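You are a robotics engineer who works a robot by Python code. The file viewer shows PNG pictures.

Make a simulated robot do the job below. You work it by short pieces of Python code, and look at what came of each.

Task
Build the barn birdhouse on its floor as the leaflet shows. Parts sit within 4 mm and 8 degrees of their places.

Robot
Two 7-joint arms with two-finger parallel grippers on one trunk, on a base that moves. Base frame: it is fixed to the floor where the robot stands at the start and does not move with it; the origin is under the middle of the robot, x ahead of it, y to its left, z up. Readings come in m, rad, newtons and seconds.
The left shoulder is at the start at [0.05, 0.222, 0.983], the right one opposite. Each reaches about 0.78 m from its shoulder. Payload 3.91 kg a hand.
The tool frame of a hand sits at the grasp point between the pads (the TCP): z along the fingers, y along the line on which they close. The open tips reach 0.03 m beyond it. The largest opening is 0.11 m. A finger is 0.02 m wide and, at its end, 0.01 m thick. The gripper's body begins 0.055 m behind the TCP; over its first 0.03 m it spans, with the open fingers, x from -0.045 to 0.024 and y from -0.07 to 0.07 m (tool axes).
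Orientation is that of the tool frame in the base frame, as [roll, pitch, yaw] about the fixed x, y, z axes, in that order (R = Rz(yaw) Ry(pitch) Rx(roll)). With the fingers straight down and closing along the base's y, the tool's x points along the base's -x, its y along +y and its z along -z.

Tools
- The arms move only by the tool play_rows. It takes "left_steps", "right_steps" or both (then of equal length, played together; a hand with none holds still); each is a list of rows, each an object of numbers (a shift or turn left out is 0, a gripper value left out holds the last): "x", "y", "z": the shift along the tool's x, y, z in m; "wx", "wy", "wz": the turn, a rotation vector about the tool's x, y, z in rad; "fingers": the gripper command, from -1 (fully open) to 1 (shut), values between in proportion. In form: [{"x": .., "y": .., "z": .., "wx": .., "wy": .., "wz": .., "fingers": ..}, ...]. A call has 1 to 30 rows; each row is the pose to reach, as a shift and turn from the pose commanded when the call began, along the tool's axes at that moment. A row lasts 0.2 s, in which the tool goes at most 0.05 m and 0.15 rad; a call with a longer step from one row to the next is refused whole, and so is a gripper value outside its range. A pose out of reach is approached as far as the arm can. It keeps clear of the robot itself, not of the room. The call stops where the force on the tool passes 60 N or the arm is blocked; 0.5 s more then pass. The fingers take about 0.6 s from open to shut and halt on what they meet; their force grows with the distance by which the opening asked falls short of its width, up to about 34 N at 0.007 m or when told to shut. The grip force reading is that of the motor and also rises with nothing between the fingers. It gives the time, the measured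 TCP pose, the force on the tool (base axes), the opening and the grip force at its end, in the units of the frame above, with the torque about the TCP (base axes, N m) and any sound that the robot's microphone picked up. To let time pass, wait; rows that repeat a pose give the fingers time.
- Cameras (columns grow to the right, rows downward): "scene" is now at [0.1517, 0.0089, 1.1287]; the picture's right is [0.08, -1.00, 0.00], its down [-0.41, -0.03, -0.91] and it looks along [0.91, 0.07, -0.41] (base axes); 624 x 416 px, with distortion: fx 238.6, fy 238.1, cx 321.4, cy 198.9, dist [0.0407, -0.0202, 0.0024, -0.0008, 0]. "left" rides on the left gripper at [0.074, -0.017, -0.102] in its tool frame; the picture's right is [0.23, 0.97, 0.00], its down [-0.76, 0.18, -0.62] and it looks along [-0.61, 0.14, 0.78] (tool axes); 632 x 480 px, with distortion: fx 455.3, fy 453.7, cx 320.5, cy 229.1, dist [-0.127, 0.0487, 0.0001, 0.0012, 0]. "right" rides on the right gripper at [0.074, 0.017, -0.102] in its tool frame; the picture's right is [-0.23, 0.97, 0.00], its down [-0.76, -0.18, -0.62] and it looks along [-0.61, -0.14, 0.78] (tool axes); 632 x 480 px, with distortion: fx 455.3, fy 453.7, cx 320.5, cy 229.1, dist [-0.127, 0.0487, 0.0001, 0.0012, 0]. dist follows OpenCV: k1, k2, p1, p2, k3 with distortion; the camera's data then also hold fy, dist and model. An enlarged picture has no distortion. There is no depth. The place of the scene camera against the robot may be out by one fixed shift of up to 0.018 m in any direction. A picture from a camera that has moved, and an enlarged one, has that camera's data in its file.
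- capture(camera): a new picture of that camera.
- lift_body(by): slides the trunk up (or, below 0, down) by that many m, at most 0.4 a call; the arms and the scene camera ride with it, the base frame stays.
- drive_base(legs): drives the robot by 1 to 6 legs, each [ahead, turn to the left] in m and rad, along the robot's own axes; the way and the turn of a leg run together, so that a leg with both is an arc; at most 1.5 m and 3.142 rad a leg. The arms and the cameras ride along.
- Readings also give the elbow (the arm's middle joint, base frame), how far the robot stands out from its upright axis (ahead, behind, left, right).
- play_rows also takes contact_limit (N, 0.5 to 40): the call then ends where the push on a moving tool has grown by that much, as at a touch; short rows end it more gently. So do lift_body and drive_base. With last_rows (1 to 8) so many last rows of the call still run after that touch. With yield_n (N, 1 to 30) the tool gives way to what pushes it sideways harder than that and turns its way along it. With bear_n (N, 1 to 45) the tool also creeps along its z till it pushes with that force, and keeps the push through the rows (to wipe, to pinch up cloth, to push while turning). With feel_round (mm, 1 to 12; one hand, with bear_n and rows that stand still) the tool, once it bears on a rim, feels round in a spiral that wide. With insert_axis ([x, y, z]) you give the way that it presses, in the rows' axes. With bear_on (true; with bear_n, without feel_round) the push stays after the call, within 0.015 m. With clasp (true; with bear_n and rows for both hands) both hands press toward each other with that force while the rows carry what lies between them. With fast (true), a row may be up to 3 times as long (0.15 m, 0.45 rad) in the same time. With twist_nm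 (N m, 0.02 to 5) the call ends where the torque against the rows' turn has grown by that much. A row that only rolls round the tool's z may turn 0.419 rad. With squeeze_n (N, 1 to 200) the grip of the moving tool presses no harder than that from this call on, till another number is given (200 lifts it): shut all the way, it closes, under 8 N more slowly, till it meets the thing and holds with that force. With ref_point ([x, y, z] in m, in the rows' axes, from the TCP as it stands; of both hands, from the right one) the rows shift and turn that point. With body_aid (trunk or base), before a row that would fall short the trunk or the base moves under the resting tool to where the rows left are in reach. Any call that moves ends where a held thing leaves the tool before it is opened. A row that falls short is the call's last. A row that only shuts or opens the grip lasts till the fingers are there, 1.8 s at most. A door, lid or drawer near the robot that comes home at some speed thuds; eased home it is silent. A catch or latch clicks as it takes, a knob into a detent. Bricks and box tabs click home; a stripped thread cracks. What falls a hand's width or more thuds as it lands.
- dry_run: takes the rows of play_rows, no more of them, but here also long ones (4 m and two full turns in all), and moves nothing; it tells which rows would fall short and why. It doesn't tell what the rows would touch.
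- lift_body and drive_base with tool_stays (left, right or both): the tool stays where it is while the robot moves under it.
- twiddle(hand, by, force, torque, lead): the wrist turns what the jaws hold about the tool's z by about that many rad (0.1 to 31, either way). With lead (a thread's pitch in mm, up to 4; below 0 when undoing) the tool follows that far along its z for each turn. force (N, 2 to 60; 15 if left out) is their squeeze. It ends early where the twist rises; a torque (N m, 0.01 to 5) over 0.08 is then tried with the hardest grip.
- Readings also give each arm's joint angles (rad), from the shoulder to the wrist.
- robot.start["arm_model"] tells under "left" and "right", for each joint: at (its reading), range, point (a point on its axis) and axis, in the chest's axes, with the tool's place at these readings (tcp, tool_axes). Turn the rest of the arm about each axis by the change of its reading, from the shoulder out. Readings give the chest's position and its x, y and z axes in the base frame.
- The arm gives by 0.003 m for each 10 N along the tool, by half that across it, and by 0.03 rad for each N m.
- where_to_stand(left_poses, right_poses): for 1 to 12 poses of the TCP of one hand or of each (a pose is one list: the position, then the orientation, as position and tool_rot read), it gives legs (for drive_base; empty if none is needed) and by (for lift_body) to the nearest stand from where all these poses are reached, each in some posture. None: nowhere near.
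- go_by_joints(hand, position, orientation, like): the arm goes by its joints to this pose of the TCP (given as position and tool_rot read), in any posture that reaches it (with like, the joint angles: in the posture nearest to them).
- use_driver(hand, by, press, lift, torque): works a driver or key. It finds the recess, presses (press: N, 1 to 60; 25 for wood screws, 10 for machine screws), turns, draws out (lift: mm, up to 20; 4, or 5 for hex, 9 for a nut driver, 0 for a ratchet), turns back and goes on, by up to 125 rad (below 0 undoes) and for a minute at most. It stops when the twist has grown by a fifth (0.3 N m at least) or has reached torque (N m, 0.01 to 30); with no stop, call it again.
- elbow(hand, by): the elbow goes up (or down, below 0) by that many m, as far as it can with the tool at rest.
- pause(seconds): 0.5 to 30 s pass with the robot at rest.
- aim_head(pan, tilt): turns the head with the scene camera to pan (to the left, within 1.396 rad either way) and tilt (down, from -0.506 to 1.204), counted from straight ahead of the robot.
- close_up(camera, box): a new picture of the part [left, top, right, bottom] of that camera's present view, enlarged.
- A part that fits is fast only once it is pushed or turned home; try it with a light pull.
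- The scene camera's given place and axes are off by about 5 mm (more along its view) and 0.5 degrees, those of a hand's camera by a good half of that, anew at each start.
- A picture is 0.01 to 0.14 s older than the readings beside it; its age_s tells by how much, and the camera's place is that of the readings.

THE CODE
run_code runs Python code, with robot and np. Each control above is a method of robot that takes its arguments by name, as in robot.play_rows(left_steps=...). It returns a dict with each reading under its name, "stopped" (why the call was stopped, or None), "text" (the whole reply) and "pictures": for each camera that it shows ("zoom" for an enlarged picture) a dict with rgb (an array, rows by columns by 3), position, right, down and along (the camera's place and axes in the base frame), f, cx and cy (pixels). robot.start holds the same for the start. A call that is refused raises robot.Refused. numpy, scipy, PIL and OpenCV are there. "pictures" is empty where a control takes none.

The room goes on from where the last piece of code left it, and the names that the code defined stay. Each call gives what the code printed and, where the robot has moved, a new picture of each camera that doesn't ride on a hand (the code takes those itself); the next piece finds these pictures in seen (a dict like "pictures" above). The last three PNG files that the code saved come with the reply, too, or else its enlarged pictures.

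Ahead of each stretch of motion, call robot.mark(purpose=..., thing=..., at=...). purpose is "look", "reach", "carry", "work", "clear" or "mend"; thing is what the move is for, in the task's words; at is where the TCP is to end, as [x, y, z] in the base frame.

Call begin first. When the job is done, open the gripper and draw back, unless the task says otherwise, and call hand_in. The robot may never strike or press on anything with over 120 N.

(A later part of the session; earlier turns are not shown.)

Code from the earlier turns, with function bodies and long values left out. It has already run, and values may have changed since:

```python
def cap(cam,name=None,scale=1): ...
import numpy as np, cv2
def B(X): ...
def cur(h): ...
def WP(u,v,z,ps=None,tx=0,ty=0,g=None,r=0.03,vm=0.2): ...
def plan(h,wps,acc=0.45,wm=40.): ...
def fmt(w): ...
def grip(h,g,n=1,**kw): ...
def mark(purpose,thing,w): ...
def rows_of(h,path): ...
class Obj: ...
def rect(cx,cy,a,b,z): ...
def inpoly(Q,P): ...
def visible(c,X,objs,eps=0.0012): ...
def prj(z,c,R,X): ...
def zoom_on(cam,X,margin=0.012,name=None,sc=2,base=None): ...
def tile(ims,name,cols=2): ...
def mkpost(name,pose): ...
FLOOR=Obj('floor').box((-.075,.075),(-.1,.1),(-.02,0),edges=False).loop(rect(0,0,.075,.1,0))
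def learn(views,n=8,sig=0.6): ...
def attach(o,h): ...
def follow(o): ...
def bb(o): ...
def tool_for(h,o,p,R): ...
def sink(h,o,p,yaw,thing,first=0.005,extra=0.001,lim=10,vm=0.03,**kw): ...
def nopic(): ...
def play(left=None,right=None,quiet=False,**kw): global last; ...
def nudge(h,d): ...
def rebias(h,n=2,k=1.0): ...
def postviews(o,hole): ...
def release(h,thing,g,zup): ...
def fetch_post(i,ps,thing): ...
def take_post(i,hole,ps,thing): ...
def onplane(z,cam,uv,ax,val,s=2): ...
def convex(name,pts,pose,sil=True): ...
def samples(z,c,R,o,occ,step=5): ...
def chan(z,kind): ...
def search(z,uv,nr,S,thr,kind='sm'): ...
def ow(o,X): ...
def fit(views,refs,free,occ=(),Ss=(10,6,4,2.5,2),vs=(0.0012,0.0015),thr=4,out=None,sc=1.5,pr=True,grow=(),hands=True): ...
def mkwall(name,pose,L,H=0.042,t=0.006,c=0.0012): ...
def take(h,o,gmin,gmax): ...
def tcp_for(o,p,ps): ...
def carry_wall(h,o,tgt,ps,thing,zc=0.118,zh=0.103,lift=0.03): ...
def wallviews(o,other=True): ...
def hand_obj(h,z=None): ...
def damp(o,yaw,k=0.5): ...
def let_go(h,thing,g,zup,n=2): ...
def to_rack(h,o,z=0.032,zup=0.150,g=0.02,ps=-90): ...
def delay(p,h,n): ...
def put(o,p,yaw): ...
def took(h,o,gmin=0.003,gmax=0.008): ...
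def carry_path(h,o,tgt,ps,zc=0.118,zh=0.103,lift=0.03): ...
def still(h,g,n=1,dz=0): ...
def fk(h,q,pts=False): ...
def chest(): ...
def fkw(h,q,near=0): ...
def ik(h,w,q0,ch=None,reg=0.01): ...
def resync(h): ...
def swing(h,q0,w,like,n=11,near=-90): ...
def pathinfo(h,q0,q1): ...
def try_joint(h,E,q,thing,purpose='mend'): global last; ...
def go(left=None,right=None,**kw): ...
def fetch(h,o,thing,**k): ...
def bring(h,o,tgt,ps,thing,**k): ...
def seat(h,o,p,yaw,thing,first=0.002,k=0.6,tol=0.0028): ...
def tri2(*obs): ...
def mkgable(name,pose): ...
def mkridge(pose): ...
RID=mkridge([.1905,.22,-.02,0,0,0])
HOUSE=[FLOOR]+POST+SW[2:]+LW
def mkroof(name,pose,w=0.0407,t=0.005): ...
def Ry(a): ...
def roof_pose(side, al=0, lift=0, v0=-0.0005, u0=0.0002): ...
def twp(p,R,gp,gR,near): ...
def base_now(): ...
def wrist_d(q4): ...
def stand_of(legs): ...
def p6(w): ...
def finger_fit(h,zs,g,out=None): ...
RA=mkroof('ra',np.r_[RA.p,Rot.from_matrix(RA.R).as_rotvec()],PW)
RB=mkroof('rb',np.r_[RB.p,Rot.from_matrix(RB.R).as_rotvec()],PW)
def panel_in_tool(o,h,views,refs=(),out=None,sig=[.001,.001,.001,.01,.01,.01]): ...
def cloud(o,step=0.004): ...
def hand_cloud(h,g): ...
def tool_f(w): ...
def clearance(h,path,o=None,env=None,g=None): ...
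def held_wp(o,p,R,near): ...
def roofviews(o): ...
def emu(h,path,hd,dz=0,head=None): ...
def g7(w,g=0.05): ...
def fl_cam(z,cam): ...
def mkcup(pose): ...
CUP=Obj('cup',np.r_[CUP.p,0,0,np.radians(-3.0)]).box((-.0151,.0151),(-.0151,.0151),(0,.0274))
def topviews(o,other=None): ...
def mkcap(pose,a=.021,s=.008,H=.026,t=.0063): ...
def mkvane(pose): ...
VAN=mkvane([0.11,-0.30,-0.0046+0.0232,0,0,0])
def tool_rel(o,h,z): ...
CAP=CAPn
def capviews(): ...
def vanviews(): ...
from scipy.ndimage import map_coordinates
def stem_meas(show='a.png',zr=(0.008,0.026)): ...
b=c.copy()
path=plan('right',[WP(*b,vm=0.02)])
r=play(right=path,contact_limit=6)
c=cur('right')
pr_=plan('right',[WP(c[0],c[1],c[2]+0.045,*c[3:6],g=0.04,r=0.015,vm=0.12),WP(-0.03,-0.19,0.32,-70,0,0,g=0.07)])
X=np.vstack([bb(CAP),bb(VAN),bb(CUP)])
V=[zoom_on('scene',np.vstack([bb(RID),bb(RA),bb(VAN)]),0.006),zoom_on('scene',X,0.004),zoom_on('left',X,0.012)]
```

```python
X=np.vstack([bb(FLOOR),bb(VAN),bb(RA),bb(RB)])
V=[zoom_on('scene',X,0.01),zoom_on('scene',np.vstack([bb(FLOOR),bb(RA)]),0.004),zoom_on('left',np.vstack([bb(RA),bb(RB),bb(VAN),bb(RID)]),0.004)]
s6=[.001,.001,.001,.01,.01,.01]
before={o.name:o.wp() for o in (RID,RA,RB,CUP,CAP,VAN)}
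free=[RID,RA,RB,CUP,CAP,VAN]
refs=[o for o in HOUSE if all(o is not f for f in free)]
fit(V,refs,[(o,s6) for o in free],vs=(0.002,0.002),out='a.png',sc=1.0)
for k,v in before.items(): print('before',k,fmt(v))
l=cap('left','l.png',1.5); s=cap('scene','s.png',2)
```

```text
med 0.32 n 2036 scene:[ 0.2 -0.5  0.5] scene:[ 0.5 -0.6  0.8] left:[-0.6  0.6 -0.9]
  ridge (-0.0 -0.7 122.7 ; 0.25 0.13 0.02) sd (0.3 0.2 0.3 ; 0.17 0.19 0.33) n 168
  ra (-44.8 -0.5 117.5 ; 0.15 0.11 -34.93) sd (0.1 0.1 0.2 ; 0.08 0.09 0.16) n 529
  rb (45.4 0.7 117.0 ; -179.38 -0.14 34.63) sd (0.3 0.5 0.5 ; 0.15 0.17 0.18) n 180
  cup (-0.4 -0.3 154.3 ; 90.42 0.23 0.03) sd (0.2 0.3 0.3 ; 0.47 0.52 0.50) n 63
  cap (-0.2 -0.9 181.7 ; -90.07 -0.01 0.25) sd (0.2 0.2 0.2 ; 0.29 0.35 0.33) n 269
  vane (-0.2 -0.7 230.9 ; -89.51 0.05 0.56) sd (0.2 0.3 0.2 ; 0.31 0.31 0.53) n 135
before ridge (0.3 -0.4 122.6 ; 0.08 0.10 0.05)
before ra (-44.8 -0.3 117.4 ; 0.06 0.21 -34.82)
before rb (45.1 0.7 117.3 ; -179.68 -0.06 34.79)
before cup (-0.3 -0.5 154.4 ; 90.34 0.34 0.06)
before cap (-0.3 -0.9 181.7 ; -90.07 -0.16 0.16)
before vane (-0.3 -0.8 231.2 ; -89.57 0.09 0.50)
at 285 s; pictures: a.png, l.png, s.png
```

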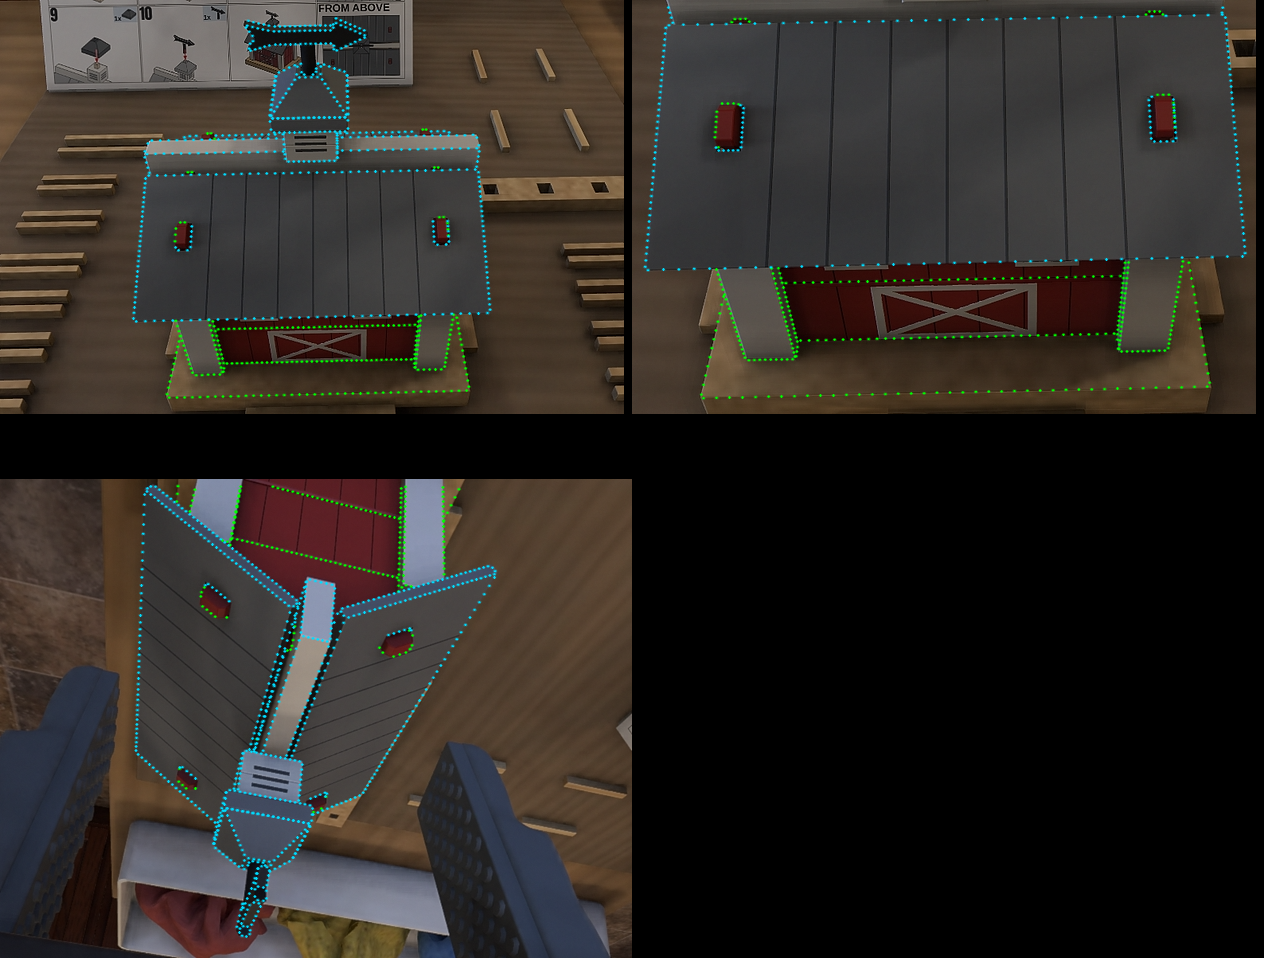

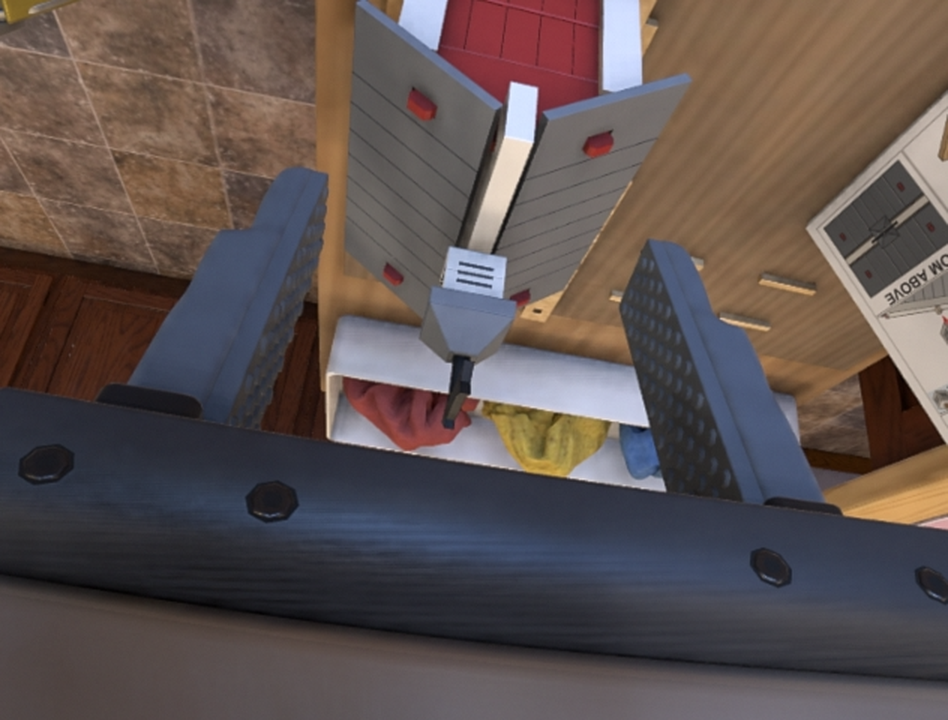

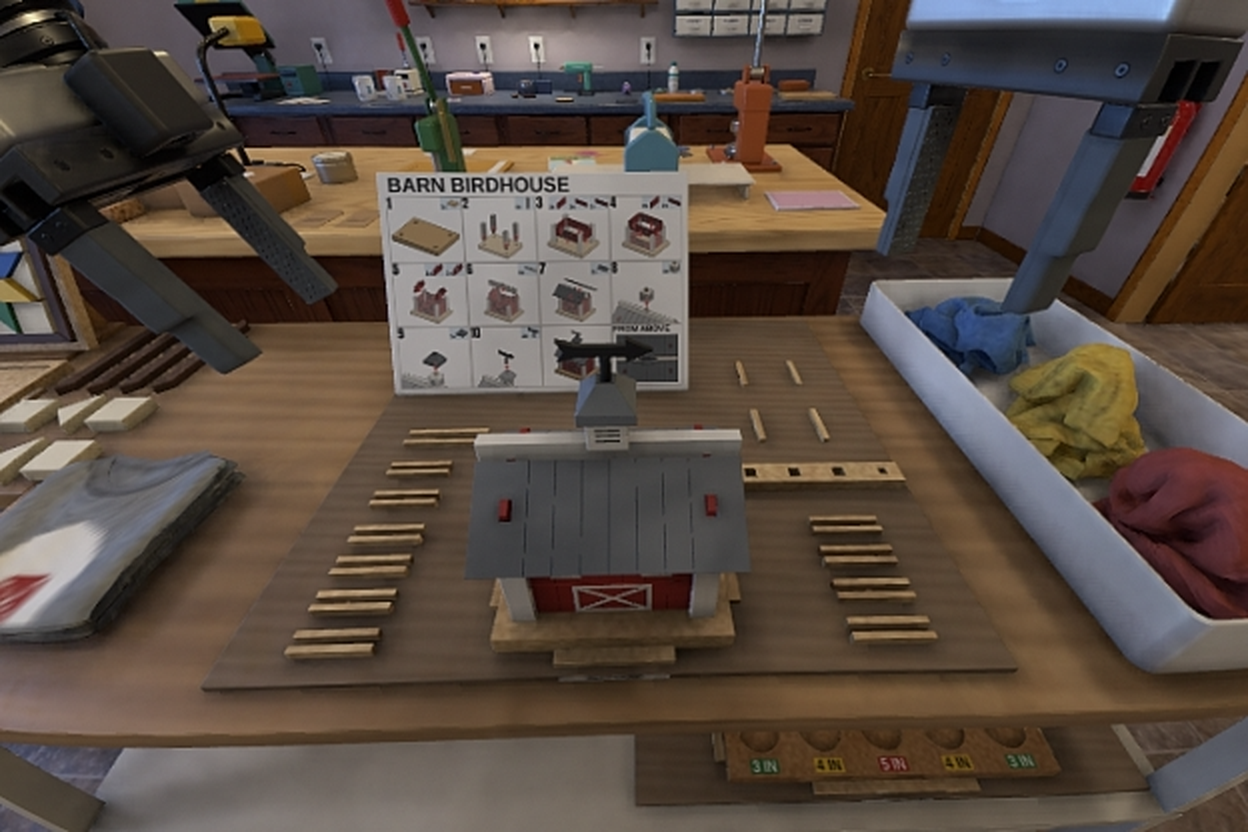

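Request:
hand_in()

```text
Handed in.
```

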